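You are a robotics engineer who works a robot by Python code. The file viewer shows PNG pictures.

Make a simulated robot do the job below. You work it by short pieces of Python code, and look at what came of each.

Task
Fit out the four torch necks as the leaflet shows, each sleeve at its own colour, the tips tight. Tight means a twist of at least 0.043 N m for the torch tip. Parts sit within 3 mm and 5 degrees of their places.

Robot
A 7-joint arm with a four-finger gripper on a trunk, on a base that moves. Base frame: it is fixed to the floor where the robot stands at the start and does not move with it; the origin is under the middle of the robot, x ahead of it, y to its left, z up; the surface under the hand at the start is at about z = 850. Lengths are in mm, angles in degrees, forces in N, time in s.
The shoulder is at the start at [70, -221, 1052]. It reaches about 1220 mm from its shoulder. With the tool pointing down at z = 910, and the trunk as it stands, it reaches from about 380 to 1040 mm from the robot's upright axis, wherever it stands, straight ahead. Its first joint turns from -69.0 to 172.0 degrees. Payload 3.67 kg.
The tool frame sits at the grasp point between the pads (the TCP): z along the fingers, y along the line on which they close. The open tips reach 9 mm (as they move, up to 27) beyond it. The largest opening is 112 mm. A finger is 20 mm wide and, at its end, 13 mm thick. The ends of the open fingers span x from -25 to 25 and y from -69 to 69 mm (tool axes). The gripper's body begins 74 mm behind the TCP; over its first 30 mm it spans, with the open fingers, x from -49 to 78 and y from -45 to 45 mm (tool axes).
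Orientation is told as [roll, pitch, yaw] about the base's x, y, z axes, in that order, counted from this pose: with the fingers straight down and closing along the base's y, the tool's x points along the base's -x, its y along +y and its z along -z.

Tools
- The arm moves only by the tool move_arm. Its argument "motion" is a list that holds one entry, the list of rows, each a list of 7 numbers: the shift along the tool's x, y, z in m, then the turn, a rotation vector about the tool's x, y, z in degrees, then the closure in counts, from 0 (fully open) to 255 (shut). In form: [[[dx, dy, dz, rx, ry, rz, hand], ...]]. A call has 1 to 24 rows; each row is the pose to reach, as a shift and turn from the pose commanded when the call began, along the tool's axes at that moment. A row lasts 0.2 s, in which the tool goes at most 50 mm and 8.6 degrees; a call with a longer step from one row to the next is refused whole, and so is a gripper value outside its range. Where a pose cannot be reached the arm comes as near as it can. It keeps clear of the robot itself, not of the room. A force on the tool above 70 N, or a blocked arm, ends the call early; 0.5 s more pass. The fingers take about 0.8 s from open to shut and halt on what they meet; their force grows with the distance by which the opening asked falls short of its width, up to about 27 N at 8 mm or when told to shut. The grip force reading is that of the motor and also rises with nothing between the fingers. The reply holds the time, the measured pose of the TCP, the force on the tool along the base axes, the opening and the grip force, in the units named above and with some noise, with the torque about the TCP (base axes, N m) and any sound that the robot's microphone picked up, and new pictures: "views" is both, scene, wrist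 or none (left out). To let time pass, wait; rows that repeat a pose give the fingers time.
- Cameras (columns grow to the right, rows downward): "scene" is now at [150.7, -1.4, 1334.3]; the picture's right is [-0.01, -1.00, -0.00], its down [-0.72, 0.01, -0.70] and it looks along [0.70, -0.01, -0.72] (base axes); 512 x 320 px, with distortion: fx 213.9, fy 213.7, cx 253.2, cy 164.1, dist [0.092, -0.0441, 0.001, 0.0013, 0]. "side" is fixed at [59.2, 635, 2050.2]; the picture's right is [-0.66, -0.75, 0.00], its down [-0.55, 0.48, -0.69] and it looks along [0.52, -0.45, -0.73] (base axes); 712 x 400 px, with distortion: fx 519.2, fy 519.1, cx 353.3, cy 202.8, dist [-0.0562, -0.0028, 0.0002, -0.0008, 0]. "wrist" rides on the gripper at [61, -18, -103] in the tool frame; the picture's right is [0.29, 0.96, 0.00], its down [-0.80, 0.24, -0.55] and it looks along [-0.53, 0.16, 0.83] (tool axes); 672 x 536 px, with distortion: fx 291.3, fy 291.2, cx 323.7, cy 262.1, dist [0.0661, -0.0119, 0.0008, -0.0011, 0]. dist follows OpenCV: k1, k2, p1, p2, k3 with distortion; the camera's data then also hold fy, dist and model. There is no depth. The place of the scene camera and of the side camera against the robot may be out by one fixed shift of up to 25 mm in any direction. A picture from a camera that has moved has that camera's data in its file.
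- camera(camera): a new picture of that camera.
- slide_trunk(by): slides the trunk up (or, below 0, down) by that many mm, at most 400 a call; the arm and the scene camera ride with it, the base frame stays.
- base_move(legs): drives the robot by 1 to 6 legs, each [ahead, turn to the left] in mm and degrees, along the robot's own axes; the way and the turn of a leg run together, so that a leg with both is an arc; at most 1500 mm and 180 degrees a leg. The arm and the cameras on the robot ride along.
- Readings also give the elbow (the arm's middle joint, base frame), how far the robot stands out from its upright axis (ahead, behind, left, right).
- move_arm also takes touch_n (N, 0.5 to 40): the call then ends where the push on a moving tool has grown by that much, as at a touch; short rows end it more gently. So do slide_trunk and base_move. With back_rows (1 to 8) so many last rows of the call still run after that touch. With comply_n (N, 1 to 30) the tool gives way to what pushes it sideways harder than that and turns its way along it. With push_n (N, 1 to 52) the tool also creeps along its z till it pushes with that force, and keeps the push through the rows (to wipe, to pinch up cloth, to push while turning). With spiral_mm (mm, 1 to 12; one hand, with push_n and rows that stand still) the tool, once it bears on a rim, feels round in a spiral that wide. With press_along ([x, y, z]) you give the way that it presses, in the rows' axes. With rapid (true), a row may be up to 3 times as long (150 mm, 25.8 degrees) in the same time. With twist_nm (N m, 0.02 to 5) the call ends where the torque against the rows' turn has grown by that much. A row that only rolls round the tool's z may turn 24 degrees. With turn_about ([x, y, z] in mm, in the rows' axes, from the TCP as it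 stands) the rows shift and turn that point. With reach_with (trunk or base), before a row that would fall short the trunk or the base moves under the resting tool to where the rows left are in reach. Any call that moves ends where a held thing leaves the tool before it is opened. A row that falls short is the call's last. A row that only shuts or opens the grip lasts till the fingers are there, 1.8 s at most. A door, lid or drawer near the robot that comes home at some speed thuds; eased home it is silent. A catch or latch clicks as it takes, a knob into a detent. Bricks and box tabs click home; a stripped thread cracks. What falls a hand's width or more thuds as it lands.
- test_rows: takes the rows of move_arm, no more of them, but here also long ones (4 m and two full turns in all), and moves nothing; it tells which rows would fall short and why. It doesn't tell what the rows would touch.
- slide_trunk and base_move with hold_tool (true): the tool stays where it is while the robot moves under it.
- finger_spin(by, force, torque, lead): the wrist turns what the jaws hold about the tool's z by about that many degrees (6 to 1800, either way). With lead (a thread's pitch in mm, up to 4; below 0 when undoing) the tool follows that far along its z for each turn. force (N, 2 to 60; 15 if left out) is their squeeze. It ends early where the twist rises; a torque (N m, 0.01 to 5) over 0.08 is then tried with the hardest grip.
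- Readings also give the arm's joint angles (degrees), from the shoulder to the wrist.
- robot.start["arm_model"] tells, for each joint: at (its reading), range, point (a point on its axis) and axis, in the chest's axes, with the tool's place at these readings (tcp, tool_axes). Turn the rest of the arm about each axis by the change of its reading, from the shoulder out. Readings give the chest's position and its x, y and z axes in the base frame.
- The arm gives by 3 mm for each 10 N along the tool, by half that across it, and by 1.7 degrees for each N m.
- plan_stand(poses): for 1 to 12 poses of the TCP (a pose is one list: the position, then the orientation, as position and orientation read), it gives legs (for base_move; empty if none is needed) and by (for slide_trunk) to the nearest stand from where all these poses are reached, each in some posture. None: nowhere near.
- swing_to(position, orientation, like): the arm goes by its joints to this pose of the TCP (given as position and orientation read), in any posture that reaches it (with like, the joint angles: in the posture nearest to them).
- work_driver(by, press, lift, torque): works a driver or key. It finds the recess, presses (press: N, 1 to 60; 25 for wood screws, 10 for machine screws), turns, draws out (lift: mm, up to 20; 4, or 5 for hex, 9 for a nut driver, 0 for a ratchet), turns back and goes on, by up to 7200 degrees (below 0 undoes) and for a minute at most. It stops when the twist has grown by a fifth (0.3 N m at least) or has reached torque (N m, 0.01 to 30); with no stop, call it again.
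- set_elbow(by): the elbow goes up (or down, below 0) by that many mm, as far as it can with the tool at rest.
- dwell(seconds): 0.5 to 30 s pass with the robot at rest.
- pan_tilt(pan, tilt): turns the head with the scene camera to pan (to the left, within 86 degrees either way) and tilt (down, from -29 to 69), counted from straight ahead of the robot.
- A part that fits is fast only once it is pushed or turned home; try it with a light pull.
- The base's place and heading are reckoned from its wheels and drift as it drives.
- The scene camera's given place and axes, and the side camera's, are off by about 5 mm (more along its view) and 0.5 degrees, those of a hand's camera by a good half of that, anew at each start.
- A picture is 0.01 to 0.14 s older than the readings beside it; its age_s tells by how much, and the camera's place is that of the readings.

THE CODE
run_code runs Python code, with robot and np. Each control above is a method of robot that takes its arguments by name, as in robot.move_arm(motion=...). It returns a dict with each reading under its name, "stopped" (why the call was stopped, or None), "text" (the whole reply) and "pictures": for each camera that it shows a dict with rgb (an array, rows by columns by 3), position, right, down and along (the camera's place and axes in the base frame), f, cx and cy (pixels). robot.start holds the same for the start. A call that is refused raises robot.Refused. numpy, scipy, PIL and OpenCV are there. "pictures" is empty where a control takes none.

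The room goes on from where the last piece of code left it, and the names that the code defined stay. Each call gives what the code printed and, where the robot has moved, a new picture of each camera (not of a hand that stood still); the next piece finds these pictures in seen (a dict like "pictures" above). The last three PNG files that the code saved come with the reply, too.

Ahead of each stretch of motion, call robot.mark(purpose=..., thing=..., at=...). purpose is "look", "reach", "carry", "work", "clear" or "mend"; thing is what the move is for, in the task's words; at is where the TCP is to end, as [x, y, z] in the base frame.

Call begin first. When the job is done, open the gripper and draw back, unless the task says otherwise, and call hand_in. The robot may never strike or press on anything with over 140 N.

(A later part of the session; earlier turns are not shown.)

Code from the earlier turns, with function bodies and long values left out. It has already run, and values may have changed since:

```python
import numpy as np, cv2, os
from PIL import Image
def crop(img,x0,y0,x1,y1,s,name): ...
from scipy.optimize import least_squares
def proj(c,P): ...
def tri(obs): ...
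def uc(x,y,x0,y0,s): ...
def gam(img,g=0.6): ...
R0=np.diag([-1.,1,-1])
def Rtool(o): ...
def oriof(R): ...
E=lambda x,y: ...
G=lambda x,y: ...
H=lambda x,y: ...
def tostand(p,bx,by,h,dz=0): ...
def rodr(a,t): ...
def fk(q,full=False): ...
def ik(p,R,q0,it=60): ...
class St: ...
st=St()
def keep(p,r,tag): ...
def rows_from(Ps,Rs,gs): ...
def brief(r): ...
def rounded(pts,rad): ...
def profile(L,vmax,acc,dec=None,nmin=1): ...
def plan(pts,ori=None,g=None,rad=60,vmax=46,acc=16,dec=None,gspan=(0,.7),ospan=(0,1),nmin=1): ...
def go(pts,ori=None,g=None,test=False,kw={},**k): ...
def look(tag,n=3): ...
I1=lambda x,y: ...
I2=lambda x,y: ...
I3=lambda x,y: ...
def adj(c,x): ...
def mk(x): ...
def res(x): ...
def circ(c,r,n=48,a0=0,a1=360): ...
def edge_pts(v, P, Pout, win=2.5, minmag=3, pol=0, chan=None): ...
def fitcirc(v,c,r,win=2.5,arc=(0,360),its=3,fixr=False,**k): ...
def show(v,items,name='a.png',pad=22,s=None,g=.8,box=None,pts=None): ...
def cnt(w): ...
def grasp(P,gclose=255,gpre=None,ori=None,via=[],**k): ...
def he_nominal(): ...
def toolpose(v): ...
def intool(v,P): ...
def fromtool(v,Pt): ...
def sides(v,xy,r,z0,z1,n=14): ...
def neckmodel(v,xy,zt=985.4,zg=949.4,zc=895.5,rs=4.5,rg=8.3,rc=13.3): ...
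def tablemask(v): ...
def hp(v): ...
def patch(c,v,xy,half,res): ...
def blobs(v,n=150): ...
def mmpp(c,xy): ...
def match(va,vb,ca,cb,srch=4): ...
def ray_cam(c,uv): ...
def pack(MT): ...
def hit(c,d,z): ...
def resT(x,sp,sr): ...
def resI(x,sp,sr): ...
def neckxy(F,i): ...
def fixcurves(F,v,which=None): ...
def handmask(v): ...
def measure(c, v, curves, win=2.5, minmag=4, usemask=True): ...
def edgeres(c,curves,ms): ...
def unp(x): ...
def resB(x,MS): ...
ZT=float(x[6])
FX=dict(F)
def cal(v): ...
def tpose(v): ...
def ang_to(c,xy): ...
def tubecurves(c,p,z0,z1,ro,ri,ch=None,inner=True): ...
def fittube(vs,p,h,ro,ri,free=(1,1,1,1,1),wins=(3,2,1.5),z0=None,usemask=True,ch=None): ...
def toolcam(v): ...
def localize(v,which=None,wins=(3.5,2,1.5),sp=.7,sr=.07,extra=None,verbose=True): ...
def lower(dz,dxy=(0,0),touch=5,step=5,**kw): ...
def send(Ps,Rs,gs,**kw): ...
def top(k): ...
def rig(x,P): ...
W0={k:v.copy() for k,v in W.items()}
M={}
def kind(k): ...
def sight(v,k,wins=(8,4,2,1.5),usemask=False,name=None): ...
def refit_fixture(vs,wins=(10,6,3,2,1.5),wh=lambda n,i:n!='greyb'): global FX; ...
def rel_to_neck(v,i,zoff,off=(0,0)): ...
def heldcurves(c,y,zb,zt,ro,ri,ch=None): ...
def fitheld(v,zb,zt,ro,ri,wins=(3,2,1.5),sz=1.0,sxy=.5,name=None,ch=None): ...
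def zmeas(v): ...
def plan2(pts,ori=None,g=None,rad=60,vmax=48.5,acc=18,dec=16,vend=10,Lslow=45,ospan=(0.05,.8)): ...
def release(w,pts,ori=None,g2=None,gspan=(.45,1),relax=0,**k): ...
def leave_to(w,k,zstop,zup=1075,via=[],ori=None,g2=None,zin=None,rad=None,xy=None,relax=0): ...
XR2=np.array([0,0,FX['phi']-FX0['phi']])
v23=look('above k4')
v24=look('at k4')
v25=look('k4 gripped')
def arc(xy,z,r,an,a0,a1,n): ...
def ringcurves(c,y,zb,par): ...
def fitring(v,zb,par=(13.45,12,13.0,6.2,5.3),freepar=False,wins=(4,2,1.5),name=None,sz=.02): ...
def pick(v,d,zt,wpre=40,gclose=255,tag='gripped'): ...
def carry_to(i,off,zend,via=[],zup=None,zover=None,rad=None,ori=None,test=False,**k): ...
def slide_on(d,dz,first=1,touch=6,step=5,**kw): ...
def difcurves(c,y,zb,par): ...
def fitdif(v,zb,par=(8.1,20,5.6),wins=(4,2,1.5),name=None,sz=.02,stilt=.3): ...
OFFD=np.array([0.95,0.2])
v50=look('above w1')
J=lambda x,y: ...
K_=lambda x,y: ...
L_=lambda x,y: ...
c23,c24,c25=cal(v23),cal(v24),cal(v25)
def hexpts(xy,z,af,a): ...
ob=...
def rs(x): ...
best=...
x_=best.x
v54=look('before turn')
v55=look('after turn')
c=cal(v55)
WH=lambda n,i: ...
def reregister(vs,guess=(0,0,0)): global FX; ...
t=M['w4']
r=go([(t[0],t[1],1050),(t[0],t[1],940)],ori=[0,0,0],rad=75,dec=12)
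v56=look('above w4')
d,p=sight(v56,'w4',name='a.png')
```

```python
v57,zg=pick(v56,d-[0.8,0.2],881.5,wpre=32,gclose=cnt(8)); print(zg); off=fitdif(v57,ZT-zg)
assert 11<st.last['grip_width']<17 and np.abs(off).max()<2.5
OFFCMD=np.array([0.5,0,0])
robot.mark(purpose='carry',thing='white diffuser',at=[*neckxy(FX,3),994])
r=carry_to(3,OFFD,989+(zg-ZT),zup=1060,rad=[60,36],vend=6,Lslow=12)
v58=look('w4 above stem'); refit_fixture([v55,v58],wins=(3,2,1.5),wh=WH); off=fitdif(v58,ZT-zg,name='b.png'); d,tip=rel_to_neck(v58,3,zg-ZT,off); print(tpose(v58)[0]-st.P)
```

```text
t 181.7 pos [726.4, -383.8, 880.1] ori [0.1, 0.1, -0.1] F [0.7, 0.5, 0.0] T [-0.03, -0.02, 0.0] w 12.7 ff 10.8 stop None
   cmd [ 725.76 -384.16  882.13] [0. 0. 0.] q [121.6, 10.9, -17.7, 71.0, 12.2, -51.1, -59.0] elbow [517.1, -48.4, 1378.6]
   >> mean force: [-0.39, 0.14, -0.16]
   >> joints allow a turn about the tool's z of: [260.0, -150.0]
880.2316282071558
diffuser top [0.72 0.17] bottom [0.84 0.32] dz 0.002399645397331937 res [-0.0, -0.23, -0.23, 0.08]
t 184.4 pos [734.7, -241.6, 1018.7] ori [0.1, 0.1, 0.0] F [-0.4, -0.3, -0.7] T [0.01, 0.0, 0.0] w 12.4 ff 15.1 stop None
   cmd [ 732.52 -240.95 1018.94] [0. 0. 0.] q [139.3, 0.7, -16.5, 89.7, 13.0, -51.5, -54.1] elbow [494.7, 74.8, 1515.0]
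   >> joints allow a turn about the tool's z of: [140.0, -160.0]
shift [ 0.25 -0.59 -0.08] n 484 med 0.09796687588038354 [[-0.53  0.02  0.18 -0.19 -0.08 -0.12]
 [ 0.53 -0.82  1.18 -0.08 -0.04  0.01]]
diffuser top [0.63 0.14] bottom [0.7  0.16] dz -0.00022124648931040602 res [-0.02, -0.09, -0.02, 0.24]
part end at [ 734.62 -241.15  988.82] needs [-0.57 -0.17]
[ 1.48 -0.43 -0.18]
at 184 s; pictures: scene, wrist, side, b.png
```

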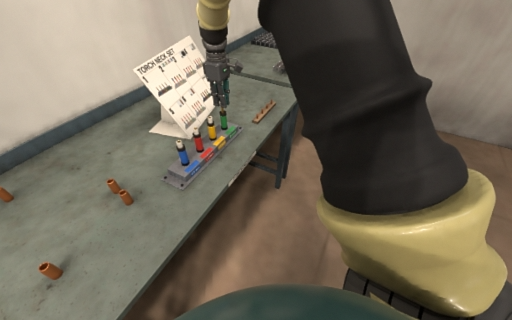

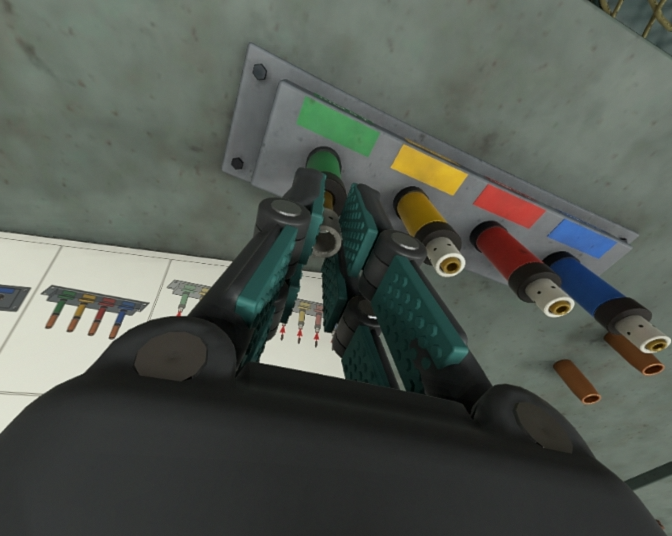

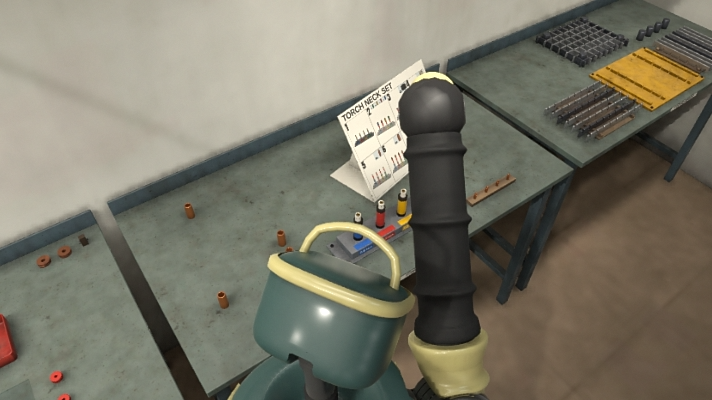

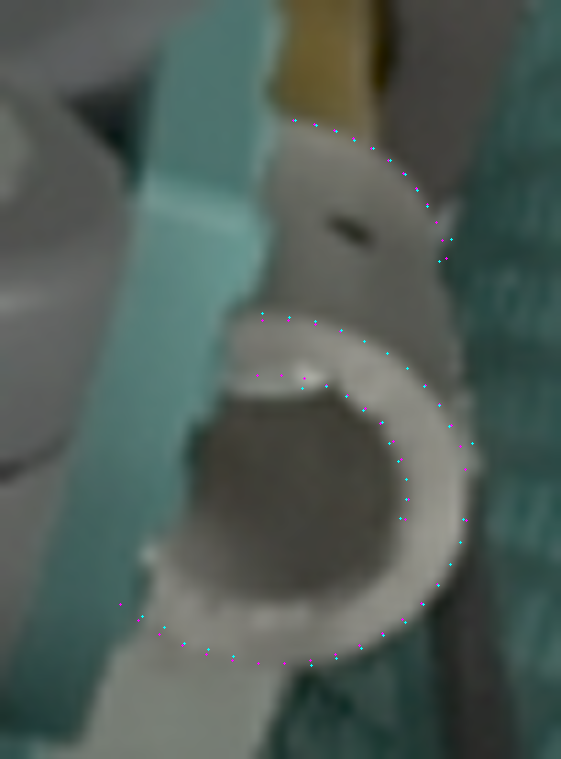

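```python
d,tip=rel_to_neck(v58,3,zg-ZT,[0.85,0.2])
r=slide_on(d+[0.1,0.2],tip[2]-962+2.5,first=1.5,touch=5)
v59=look('w4 seated'); localize(v59,sp=1.2,which=WH); d,tip=rel_to_neck(v59,3,zg-ZT,[0.85,0.2])
c=cal(v59); n=neckxy(FX,2)
show(c,[circ([n[0],n[1],FX['zt']],4.7,24),circ([n[0],n[1],FX['zt']],3.05,24),circ([n[0],n[1],982],8.1,30),circ([n[0],n[1],962],8.1,30),circ([n[0],n[1],962],13.3,30)],'a.png',pad=10)
```

```text
part end at [ 734.77 -241.11  988.82] needs [-0.72 -0.21]
t 186.6 pos [733.7, -241.9, 991.5] ori [0.1, 0.0, -0.1] F [0.1, -1.6, 0.8] T [-0.01, -0.05, -0.02] w 12.4 ff 14.7 stop stopped in row 7: the force on the tool changed by as much as was asked; the commanded pose now lies on the row's line, as far along as the tool got
   cmd [ 731.9  -240.96  991.5 ] [0. 0. 0.] q [137.6, 0.8, -16.5, 90.4, 13.8, -49.2, -54.7] elbow [503.1, 69.8, 1501.1]
   >> joints allow a turn about the tool's z of: [160.0, -160.0]
   >> stopped in row 7: the force on the tool changed by as much as was asked; the commanded pose now lies on the row's line, as far along as the tool got
loc n 210 med 0.1 d [ 0.36 -0.86 -0.18 -0.03 -0.04 -0.12] tool [ 732.74 -241.32  991.95] [0.1  0.06 0.04] tool-cmd [ 0.83 -0.36  0.45]
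part end at [ 733.55 -241.07  962.  ] needs [ 0.5  -0.25]
at 187 s; pictures: scene, wrist, side, a.png
```

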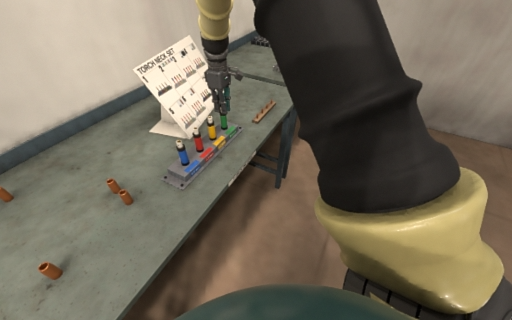

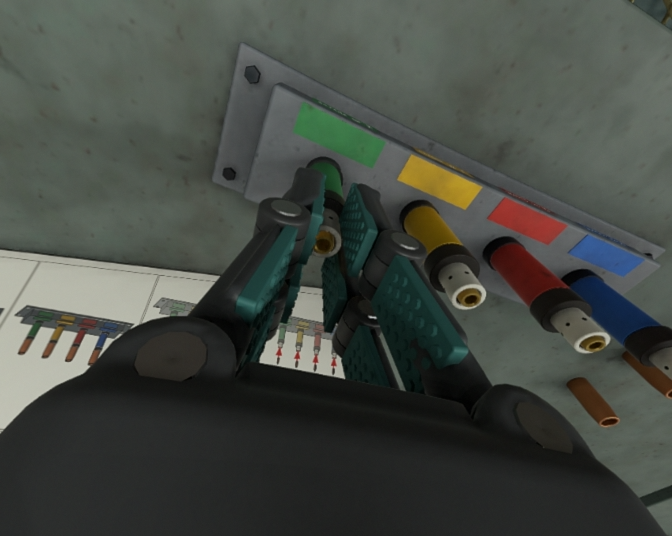

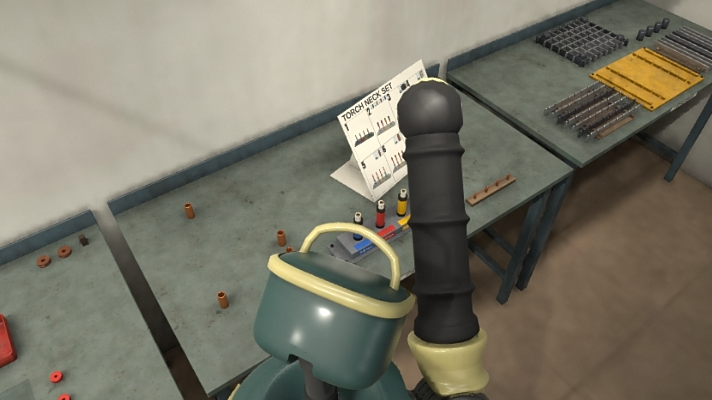

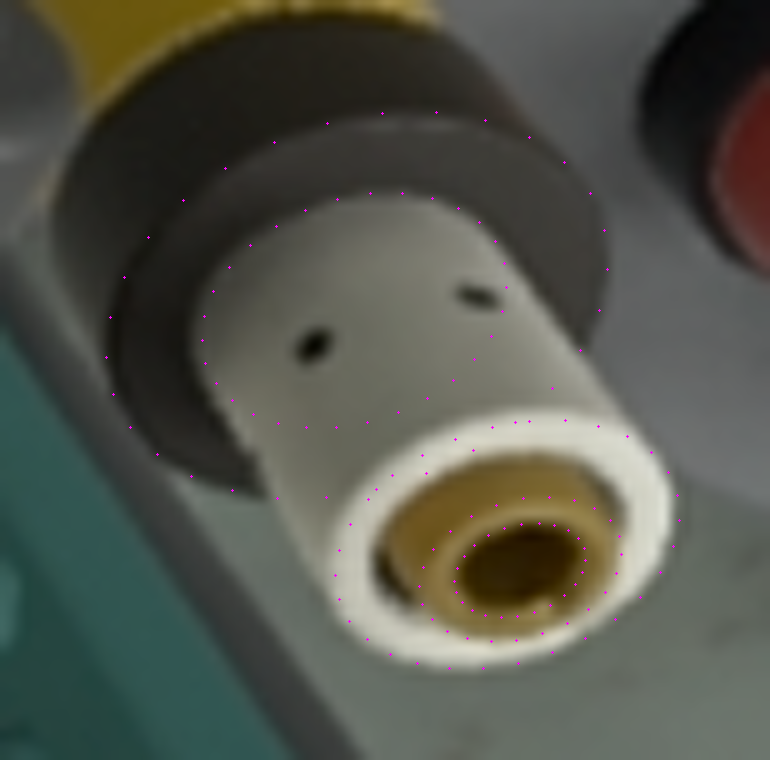

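```python
TC=np.array([0.85,0.2])      # true tool axis in my camera-based upright tool frame
def rot2(a): a=np.radians(a); return np.array([[np.cos(a),-np.sin(a)],[np.sin(a),np.cos(a)]])
EOFF=12.0
def tcp_for(xy,yaw,off=None):
    off=TC+[-EOFF,0] if off is None else np.array(off)
    return np.array(xy[:2])-rot2(yaw)@off
for k in('t1','t2','t3','t4'): M[k]=M[k]+[1.0,-1.2]
t=tcp_for(M['t1'],-6)
robot.mark(purpose='reach',thing='torch tip',at=[t[0],t[1],891])
r=leave_to(30,None,940,zup=1045,zin=1025,ori=[0,0,-6],rad=[28,70],xy=t,g2=cnt(26))
v60=look('above t1'); c=cal(v60)
show(c,[hexpts(M[k],z,8,24) for k in('t1','t2') for z in(862.3,879.3)],'a.png',box=(150,40,480,260),s=4)
```

```text
t 190.0 pos [661.1, -398.7, 940.5] ori [0.2, 0.1, -6.1] F [0.0, -0.4, 0.0] T [-0.01, 0.0, 0.02] w 26.1 ff 0.0 stop None
   cmd [ 658.42 -398.88  940.  ] [ 0.  0. -6.] q [128.7, 12.9, -21.7, 76.9, 11.6, -52.2, -57.3] elbow [474.6, -45.9, 1429.6]
   >> joints allow a turn about the tool's z of: [260.0, -150.0]
at 190 s; pictures: scene, wrist, side, a.png
```

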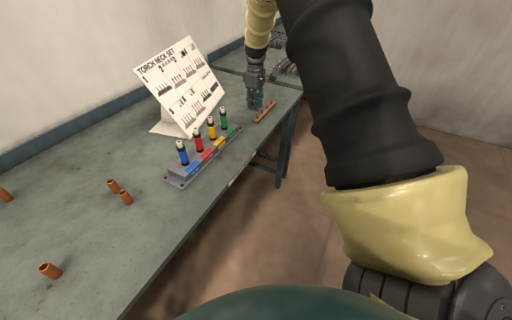

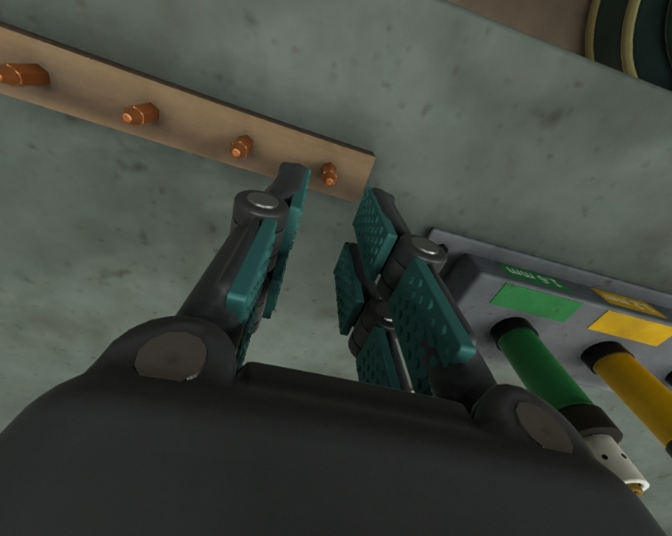

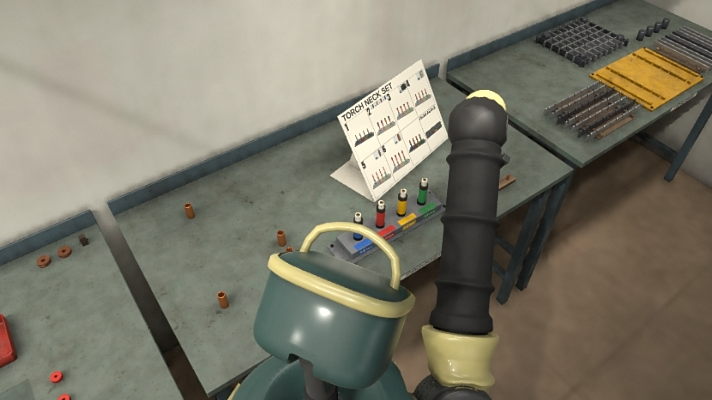

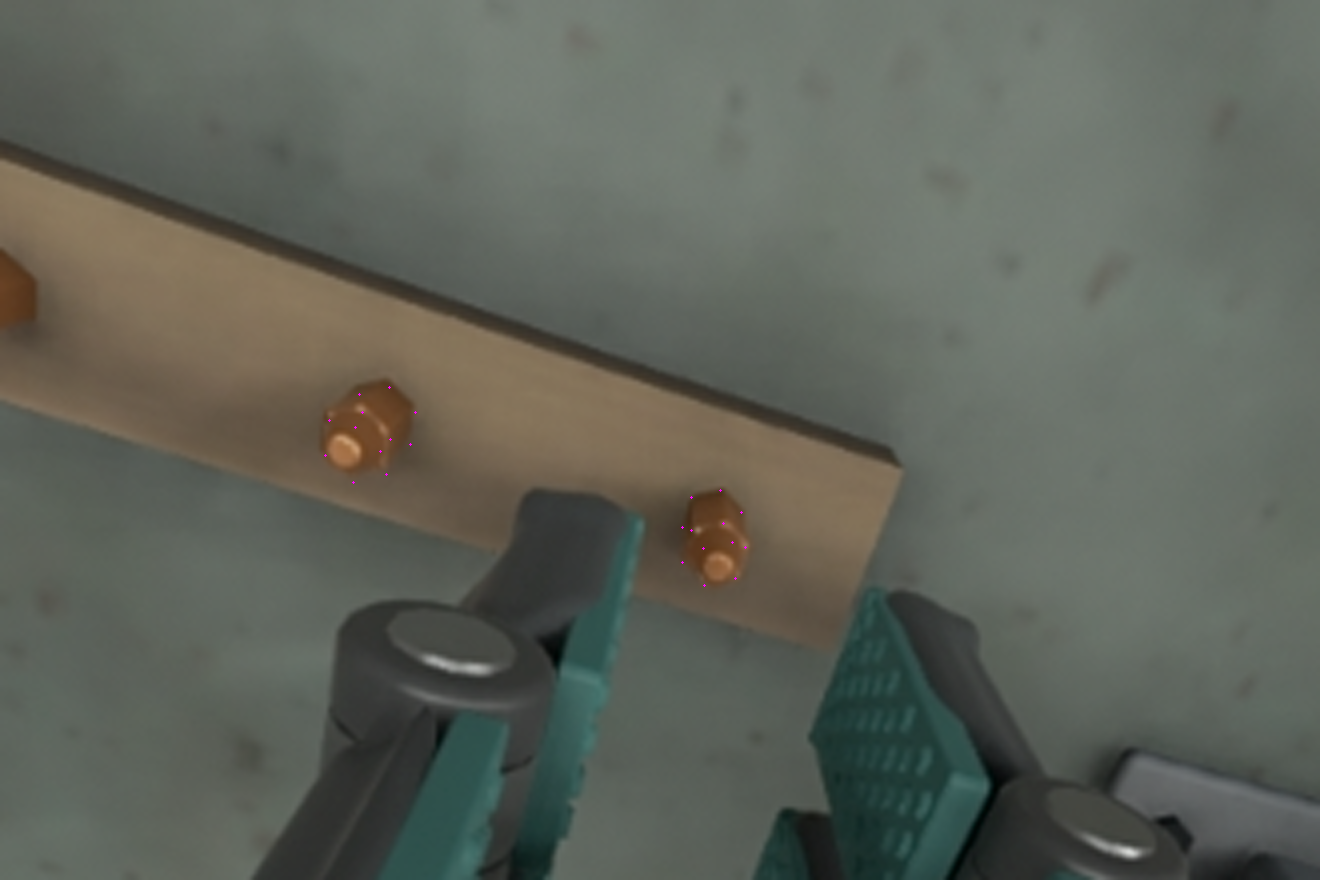

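```python
def tipcurves(c,xy,a,z0,par,tilt=(0,0),parts=('disc','bot','side')):
    af,h1,h2,rt=par; xy=np.array(xy[:2],float); out=[]; cp=c['position']
    def T(P): P=np.array(P,float).copy(); P[:,:2]+=np.outer(P[:,2]-z0,np.radians(tilt)); return P
    if 'disc' in parts:
        out.append(('disc',0,T(circ(np.r_[xy,z0+h2],rt,16)),T(circ(np.r_[xy,z0+h2],rt+.3,16)),(-.33,-.33,-.33)))
    V=hexpts(xy,z0,af,a); vis=[]
    for k in range(6):
        nrm=np.radians(a+60*(k+1)); nv=np.array([np.cos(nrm),np.sin(nrm),0]); A_,B_=V[k],V[(k+1)%6]
        vis.append((cp-A_)@nv/np.linalg.norm(cp-A_))
    for k in range(6):
        nrm=np.radians(a+60*(k+1)); nv=np.array([np.cos(nrm),np.sin(nrm),0]); A_,B_=V[k],V[(k+1)%6]; t=np.linspace(.2,.8,4)[:,None]
        P=A_+(B_-A_)*t
        if 'bot' in parts: out.append(('bot',vis[k]>0.05,T(P),T(P+nv*.3),(-.2,.6,.9)))
        if 'side' in parts:
            Pz=np.c_[np.tile(A_[:2],(6,1)),z0+np.linspace(2,h1-2,6)]; ro=np.r_[A_[:2]-xy,0]*.06
            out.append(('side',vis[k]*vis[k-1]<0,T(Pz),T(Pz+ro),(-.5,.6,.9)))
        if 'topf' in parts:
            P=P+[0,0,h1]; out.append(('topf',vis[k]<-0.05,T(P),T(P+nv*.3),(-.5,.6,.9)))
    return out
def meas_tip(c,v,cu,w,usemask=False):
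    ms=measure(c,v,cu,w,minmag=2,usemask=usemask)
    return [m if (q[0]=='disc' or q[1]) else None for q,m in zip(cu,ms)]
localize(v60,sp=.8,which=WH); localize(v56,sp=.8,which=WH); localize(v57,sp=.8,which=WH)
TK=['t1','t2','t3','t4']; seen_=[(v60,0),(v60,1),(v60,2),(v60,3),(v56,0),(v57,0)]
x=np.r_[862.3,8,17,23.7,2.0,np.concatenate([np.r_[M[k]+[-1,0],24] for k in TK])]
cs={id(v):cal(v) for v,_ in seen_}
def cur(x,v,i): return tipcurves(cs[id(v)],x[5+3*i:7+3*i],x[7+3*i],x[0],x[1:5])
for w in(4,3,2,1.5,1.2):
    MS=[meas_tip(cs[id(v)],v,cur(x,v,i),w) for v,i in seen_]
    s=least_squares(lambda x:np.concatenate([edgeres(cs[id(v)],cur(x,v,i),m)/.3 for (v,i),m in zip(seen_,MS)]+[(x[:5]-[862.3,8,17,23.7,2])/[2,.3,.5,2,.5],(x[7::3]-24)/10]),x,loss='soft_l1'); x=s.x
print(x[:5]); print(x[5:].reshape(4,3)); print(np.median(np.abs(s.fun))*.3,len(s.fun))
show(cs[id(v60)],[q[2] for i in range(4) for q in cur(x,v60,i) if q[0]=='disc' or q[1]],'a.png',box=(0,50,360,200),s=4,pts=np.concatenate([m[1] for ms in MS[:4] for m in ms if m]))
show(cs[id(v57)],[q[2] for q in cur(x,v57,0) if q[0]=='disc' or q[1]],'b.png',pts=np.concatenate([m[1] for m in MS[5] if m]))
```

```text
loc n 13 med 0.1 d [-0.01 -0.55  0.19 -0.   -0.01  0.03] tool [ 658.96 -398.38  940.34] [ 0.29  0.2  -6.03] tool-cmd [0.54 0.5  0.34]
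loc n 78 med 0.09 d [ 1.38 -1.18 -0.09  0.02  0.01  0.05] tool [ 727.05 -382.59  938.87] [-0.    0.06  0.05] tool-cmd [ 0.16  0.56 -1.13]
loc n 34 med 0.09 d [-0.08  1.02  0.19  0.02 -0.01  0.  ] tool [ 726.04 -383.68  880.8 ] [ 0.14 -0.03  0.04] tool-cmd [ 0.28  0.49 -1.34]
[863.17   8.2   17.    23.1    1.9 ]
[[ 646.25 -397.09   28.45]
 [ 640.64 -447.2    24.24]
 [ 635.07 -497.14   24.15]
 [ 629.38 -546.91   21.89]]
0.12878419723355394 162
at 190 s; pictures: a.png, b.png
```

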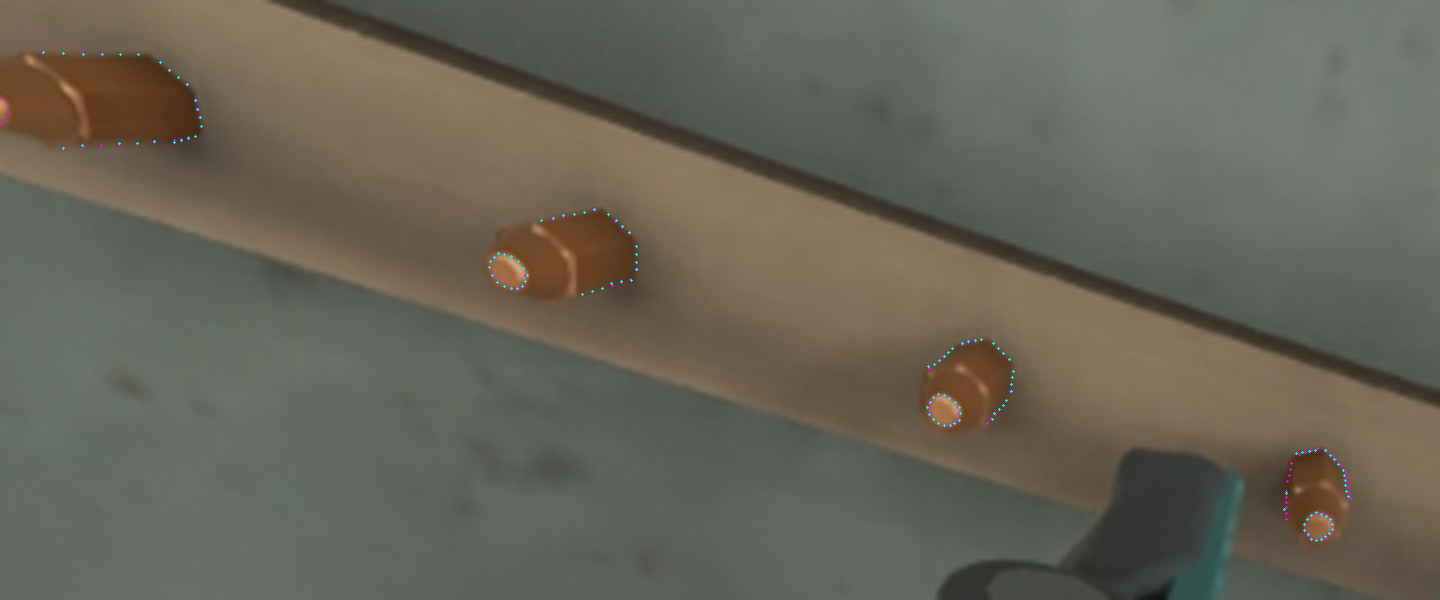

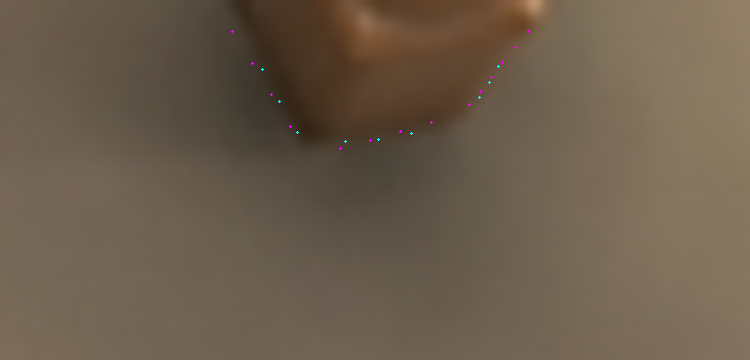

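```python
ZR=863.3; TP=(8.15,16.5,23.1,1.9)
for i,k in enumerate(TK): M[k]=x[5+3*i:7+3*i].copy()
def sight_tip(v,k,wins=(5,3,2,1.2),name=None):
    c=cal(v); y=np.r_[M[k],23.7]
    for w in wins:
        ms=meas_tip(c,v,tipcurves(c,y[:2],y[2],ZR,TP),w)
        s=least_squares(lambda y:np.r_[edgeres(c,tipcurves(c,y[:2],y[2],ZR,TP),ms)/.3,(y[2]-23.7)/3],y,loss='soft_l1'); y=s.x
    if name: show(c,[q[2] for q in tipcurves(c,y[:2],y[2],ZR,TP) if q[0]=='disc' or q[1]],name,pts=np.concatenate([m[1] for m in ms if m]),pad=10)
    p,R=tpose(v); d=tcp_for(y[:2],-6.3)-p[:2]; print(k,y,'moved',y[:2]-M[k],'med',np.median(np.abs(s.fun))*.3,'needs',d); M[k]=y[:2].copy(); return d
d=sight_tip(v60,'t1')
r=grasp([st.P[0]+d[0],st.P[1]+d[1],st.P[2]+(892-zmeas(v60))],255,cnt(18),ori=[0,0,-6.3])
v61=look('t1 gripped'); zg=zmeas(v61); print(zg)
crop(gam(v61['rgb'],.55),270,150,400,290,7,'a.png')
```

```text
t1 [ 646.21 -397.4    23.87] moved [-0.04 -0.31] med 0.1749427265268548 needs [-1.69 -0.44]
t 191.8 pos [657.6, -397.7, 892.3] ori [0.0, 0.1, -6.1] F [-0.6, 0.1, -0.3] T [-0.05, 0.0, 0.0] w 9.5 ff 27.0 stop None
   cmd [ 656.73 -399.32  891.58] [ 0.   0.  -6.3] q [125.7, 13.9, -20.4, 77.3, 11.7, -48.1, -57.5] elbow [480.2, -58.6, 1408.1]
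   >> mean force: [0.22, -0.19, 0.16]
   >> joints allow a turn about the tool's z of: [260.0, -150.0]
892.3712023629439
at 192 s; pictures: scene, wrist, side, a.png
```

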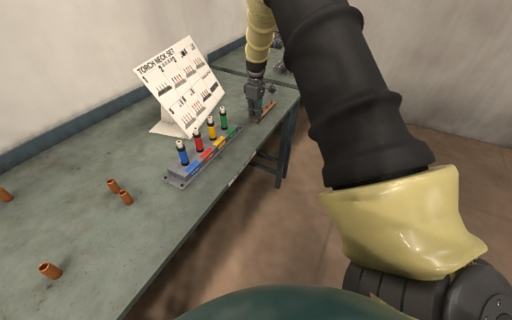

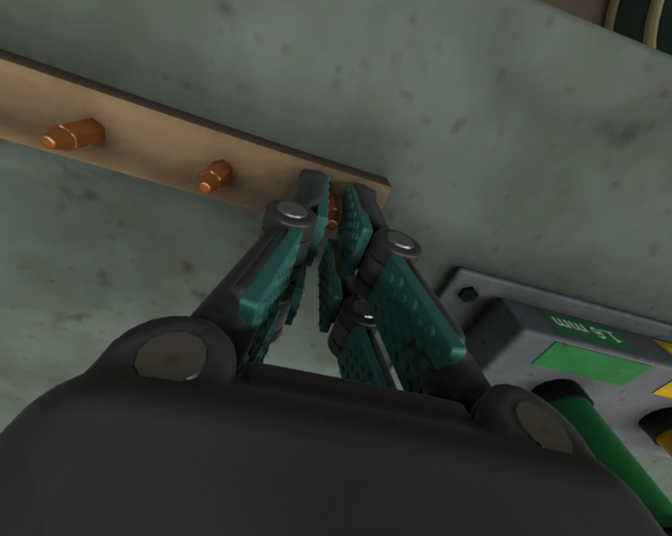

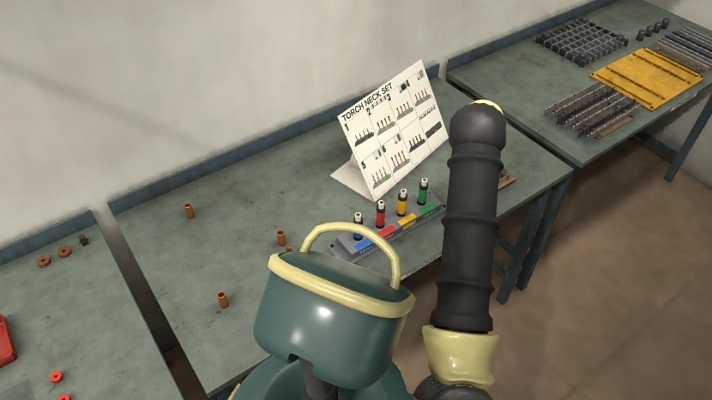

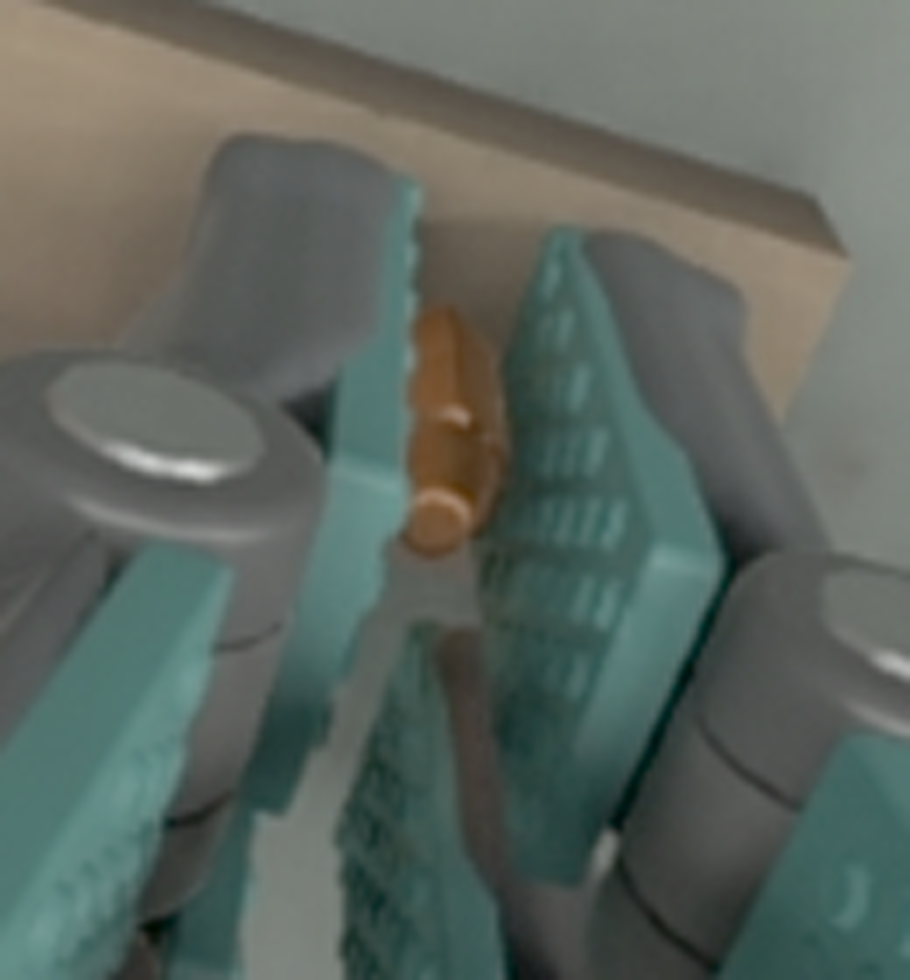

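```python
def fit_tip_held(v,zb,y0=None,wins=(4,2,1.2),name=None,stilt=1.0,sz=.02,sa=3):
    c=toolcam(v); y=np.array([TC[0]-EOFF,TC[1],30,0,0,0.]) if y0 is None else np.array(y0,float); a0=y[2]
    def cur(y):
        cu=tipcurves(c,y[:2],y[2],zb+y[5],TP,y[3:5],parts=('disc','bot'))
        out=[]
        for q in cu:
            if q[0]=='disc': out.append(q)
            else: out.append((q[0],q[1],q[2],q[3],(-.8,.4,.8)))
        return out
    for w in wins:
        cu=cur(y); ms=meas_tip(c,v,cu,w)
        ms=[None if m is None else tuple(a[m[1][:,0]>329] for a in m) for m in ms]
        s=least_squares(lambda y:np.r_[edgeres(c,cur(y),ms)/.3,(y[2]-a0)/sa,y[3:5]/stilt,y[5]/sz],y,loss='soft_l1'); y=s.x
    if name: show(c|{'rgb':v['rgb']},[q[2] for q in cur(y) if q[0]=='disc' or q[1]],name,pts=np.concatenate([m[1] for m in ms if m]),pad=12,g=.55)
    print('tip base',y[:2],'angle',round(y[2],1),'lean',y[3:5],'dz',round(y[5],2),'n',len(s.fun)-4,'med',round(float(np.median(np.abs(s.fun))*.3),2)); return y
y=fit_tip_held(v61,ZR-zg,name='a.png'); y2=fit_tip_held(v61,ZR-zg,stilt=5)
print('from the rack:',R0@intool(adj(v61,np.zeros(6)),np.r_[M['t1'],ZR]))
n=neckxy(FX,0)
def axis_pose(xy,yaw,z,off): return np.r_[np.array(xy)-rot2(yaw)@np.array(off),z],Rtool([0,0,yaw])
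for y0 in (100,114,125):
    Ps=[];Rs=[]
    for yaw,z,xy in [(-6,1000,M['t1']),(50,1060,(M['t1']+n)/2)]+[(a,1015,n) for a in np.arange(y0,y0-331,-30)]:
        P_,R_=axis_pose(xy,yaw,z,y[:2]); Ps.append(P_);Rs.append(R_)
    print(y0,robot.test_rows(motion=[rows_from(Ps,Rs,[255]*len(Ps))])['text'])
```

```text
tip base [-10.73   0.32] angle 29.5 lean [-0.39  0.61] dz -0.0 n 16 med 0.15
tip base [-10.73   0.29] angle 29.5 lean [-0.38  0.7 ] dz -0.0 n 17 med 0.11
from the rack: [-11.74   0.33 -29.14]
100 every row is in reach
114 every row is in reach
125 every row is in reach
at 192 s; pictures: scene, wrist, side, a.png
```

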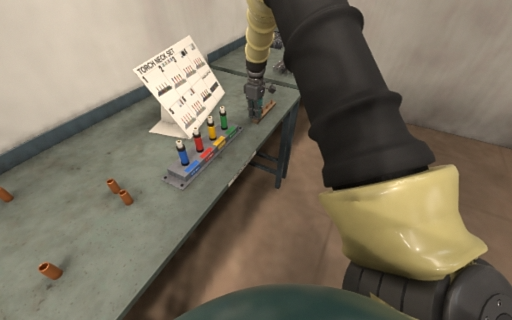

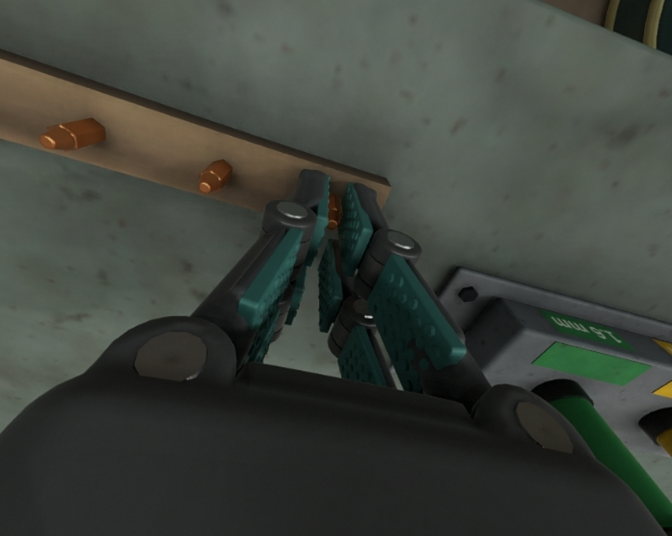

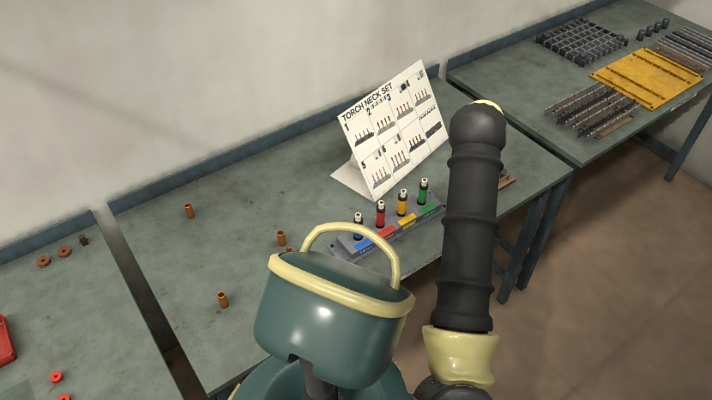

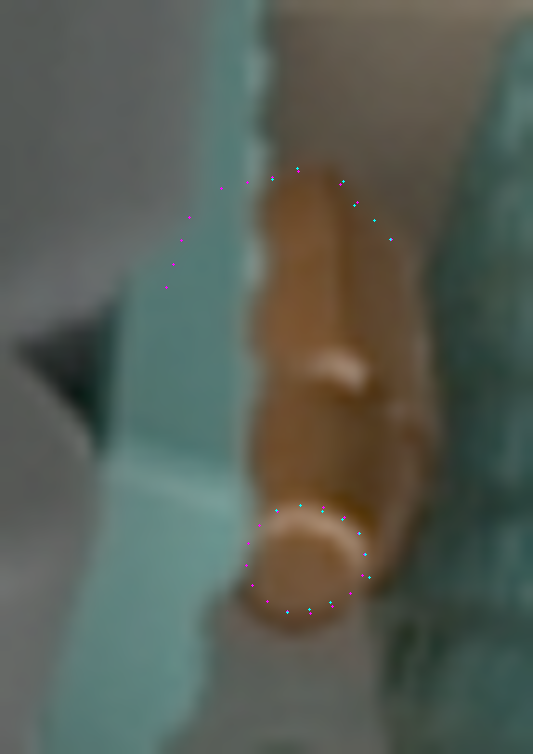

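```python
toff=y[:2].copy(); zb=ZR-zg; YS=100.
def carry_tip(i,toff,zb,yaw,gap=13,test=False):
    n=neckxy(FX,i); P_,R_=axis_pose(n-OFFCMD[:2],yaw,FX['zt']+gap-zb,toff)
    Ps,Rs,gs=plan2([(st.P[0],st.P[1],1050),(P_[0],P_[1],P_[2]+38),P_],[0,0,yaw],rad=[110,30],Lslow=10,dec=9,vend=6,acc=14,ospan=(.1,.88))
    if test: print(len(Ps),np.c_[np.array(Ps),[oriof(R)[2] for R in Rs]]); return
    assert len(Ps)<=24
    return send(Ps,Rs,gs)
carry_tip(0,toff,zb,YS,test=True)
robot.mark(purpose='carry',thing='torch tip',at=[*axis_pose(neckxy(FX,0),YS,1018,toff)[0]])
r=carry_tip(0,toff,zb,YS)
v62=look('t1 above stem'); localize(v62,sp=2,sr=.12,which=WH,wins=(6,3,2,1.5))
y=fit_tip_held(v62,zb,y0=np.r_[toff,30,0,0,0],name='a.png'); d,tip=rel_to_neck(v62,0,-zb,y[:2])
c=cal(v62); show(c,[q[2] for q in fixcurves(FX,c,WH)],'b.png',box=(100,0,560,330),s=2)
```

```text
20 [[ 656.73 -399.32  901.32   -6.3 ]
 [ 656.73 -399.32  920.62   -6.3 ]
 [ 656.79 -399.08  949.48   -1.71]
 [ 658.29 -393.09  986.78    3.79]
 [ 663.02 -374.3  1021.48   10.08]
 [ 671.02 -342.45 1043.83   17.01]
 [ 680.5  -304.71 1052.79   24.45]
 [ 690.26 -265.88 1054.51   32.26]
 [ 700.02 -227.03 1055.83   40.32]
 [ 709.78 -188.18 1057.14   48.49]
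 [ 719.54 -149.33 1058.46   56.62]
 [ 729.31 -110.47 1059.77   64.6 ]
 [ 738.62  -73.41 1061.03   72.28]
 [ 746.47  -42.16 1062.08   79.53]
 [ 752.83  -16.87 1062.68   86.22]
 [ 757.22    0.6  1055.3    92.21]
 [ 758.67    6.37 1043.06   97.36]
 [ 758.87    7.19 1035.45  100.  ]
 [ 758.88    7.23 1030.49  100.  ]
 [ 758.88    7.23 1025.75  100.  ]]
t 196.3 pos [760.8, 7.9, 1027.2] ori [-0.4, -0.1, 100.0] F [-0.9, 0.3, 0.5] T [-0.01, 0.01, -0.02] w 9.5 ff 26.4 stop None
   cmd [ 758.88    7.23 1025.75] [  0.   0. 100.] q [150.4, 5.3, 12.1, 109.5, -15.1, -43.1, -113.5] elbow [415.8, 101.6, 1573.3]
   >> joints allow a turn about the tool's z of: [90.0, -90.0]
loc n 92 med 0.09 d [-0.48 -0.6  -1.59 -0.03  0.27  0.11] tool [ 760.69    5.55 1027.3 ] [-0.45 -0.12 99.96] tool-cmd [ 1.8  -1.67  1.55]
tip base [-10.13   0.14] angle 29.2 lean [-1.02  0.48] dz -0.0 n 15 med 0.2
part end at [762.51  -4.35 998.21] needs [-1.58  0.95]
at 196 s; pictures: scene, wrist, side, a.png, b.png
```

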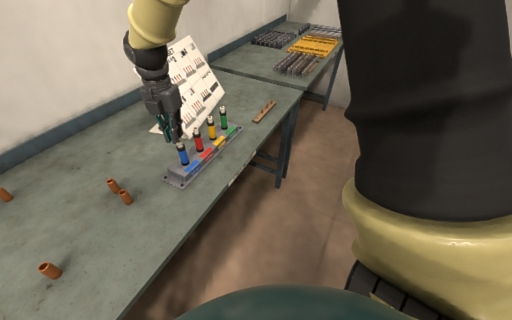

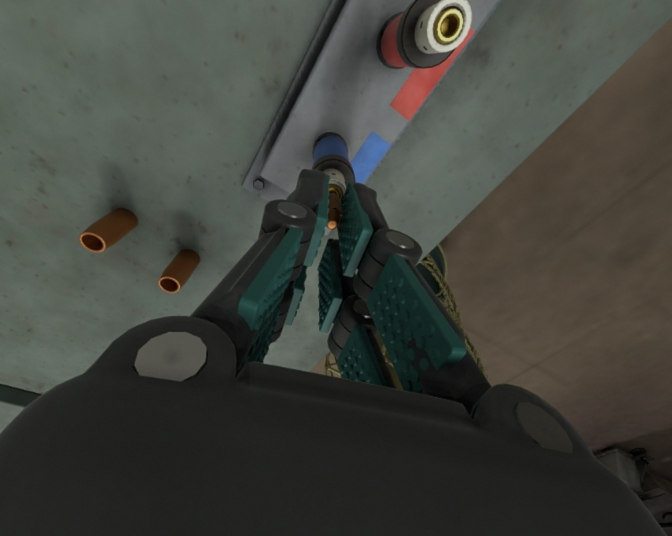

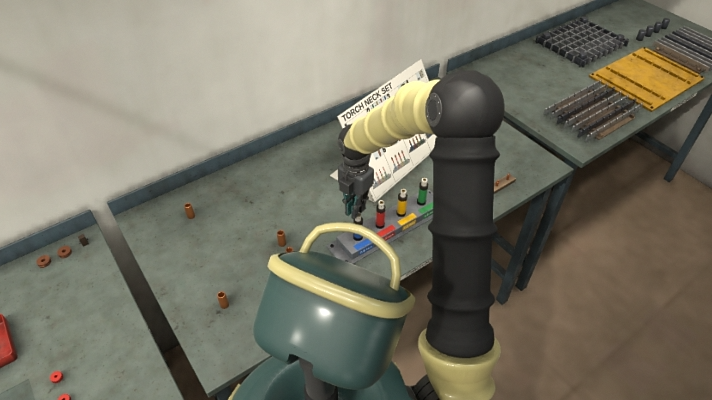

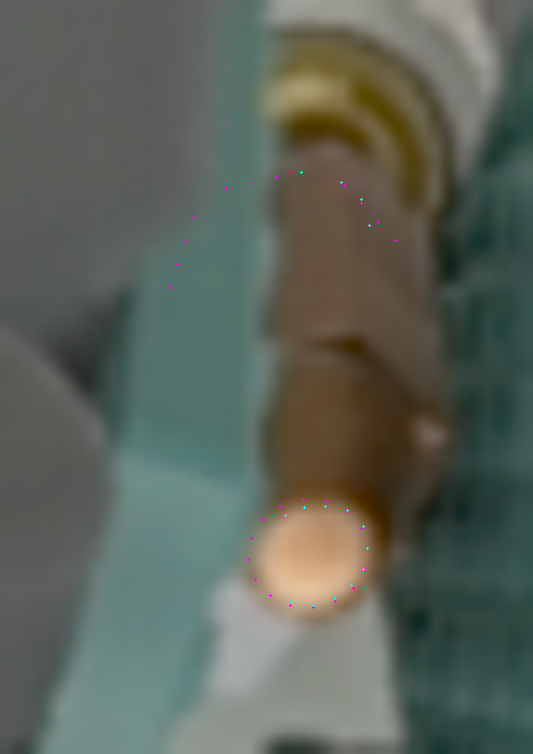

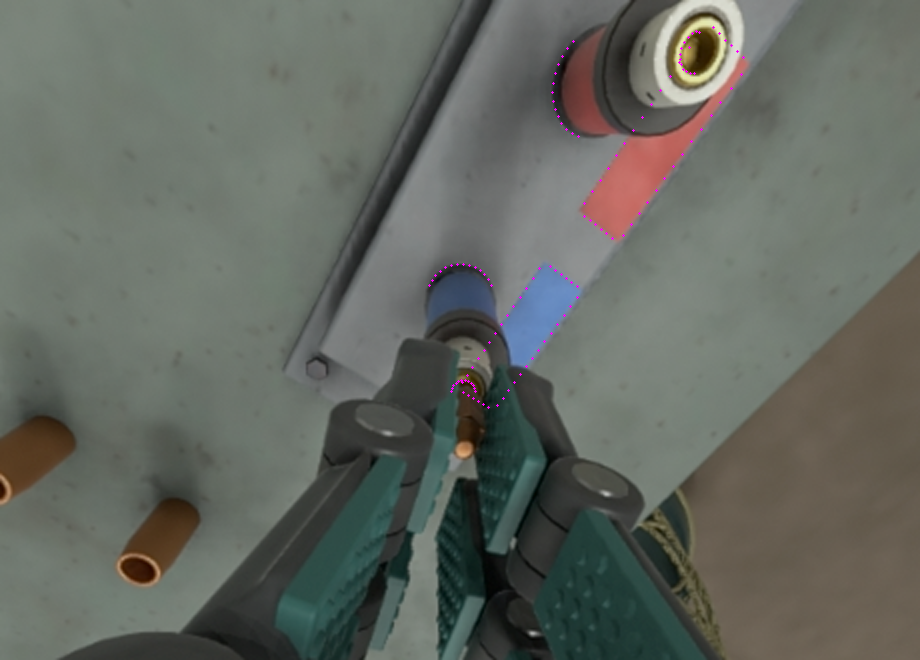

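```python
c=cal(v62); n=neckxy(FX,0); n2=neckxy(FX,1)
def stemtop(n): return [circ([n[0],n[1],FX['zt']],4.7,24),circ([n[0],n[1],FX['zt']],3.05,24),circ([n[0],n[1],982],8.1,30),circ([n[0],n[1],962],8.1,30),circ([n[0],n[1],962],13.3,30)]
show(c,stemtop(n),'a.png',box=(310,150,365,240),s=12,g=.6)
show(c,stemtop(n2),'b.png',box=(395,0,480,75),s=10)
a=cv2.resize(gam(v61['rgb'],.55)[180:240,318:352],None,fx=16,fy=16,interpolation=cv2.INTER_CUBIC); b=cv2.resize(gam(v62['rgb'],.55)[180:240,318:352],None,fx=16,fy=16,interpolation=cv2.INTER_CUBIC)
Image.fromarray(np.hstack([a,b])).save('c.png')
```

```text
at 196 s; pictures: a.png, b.png, c.png
```

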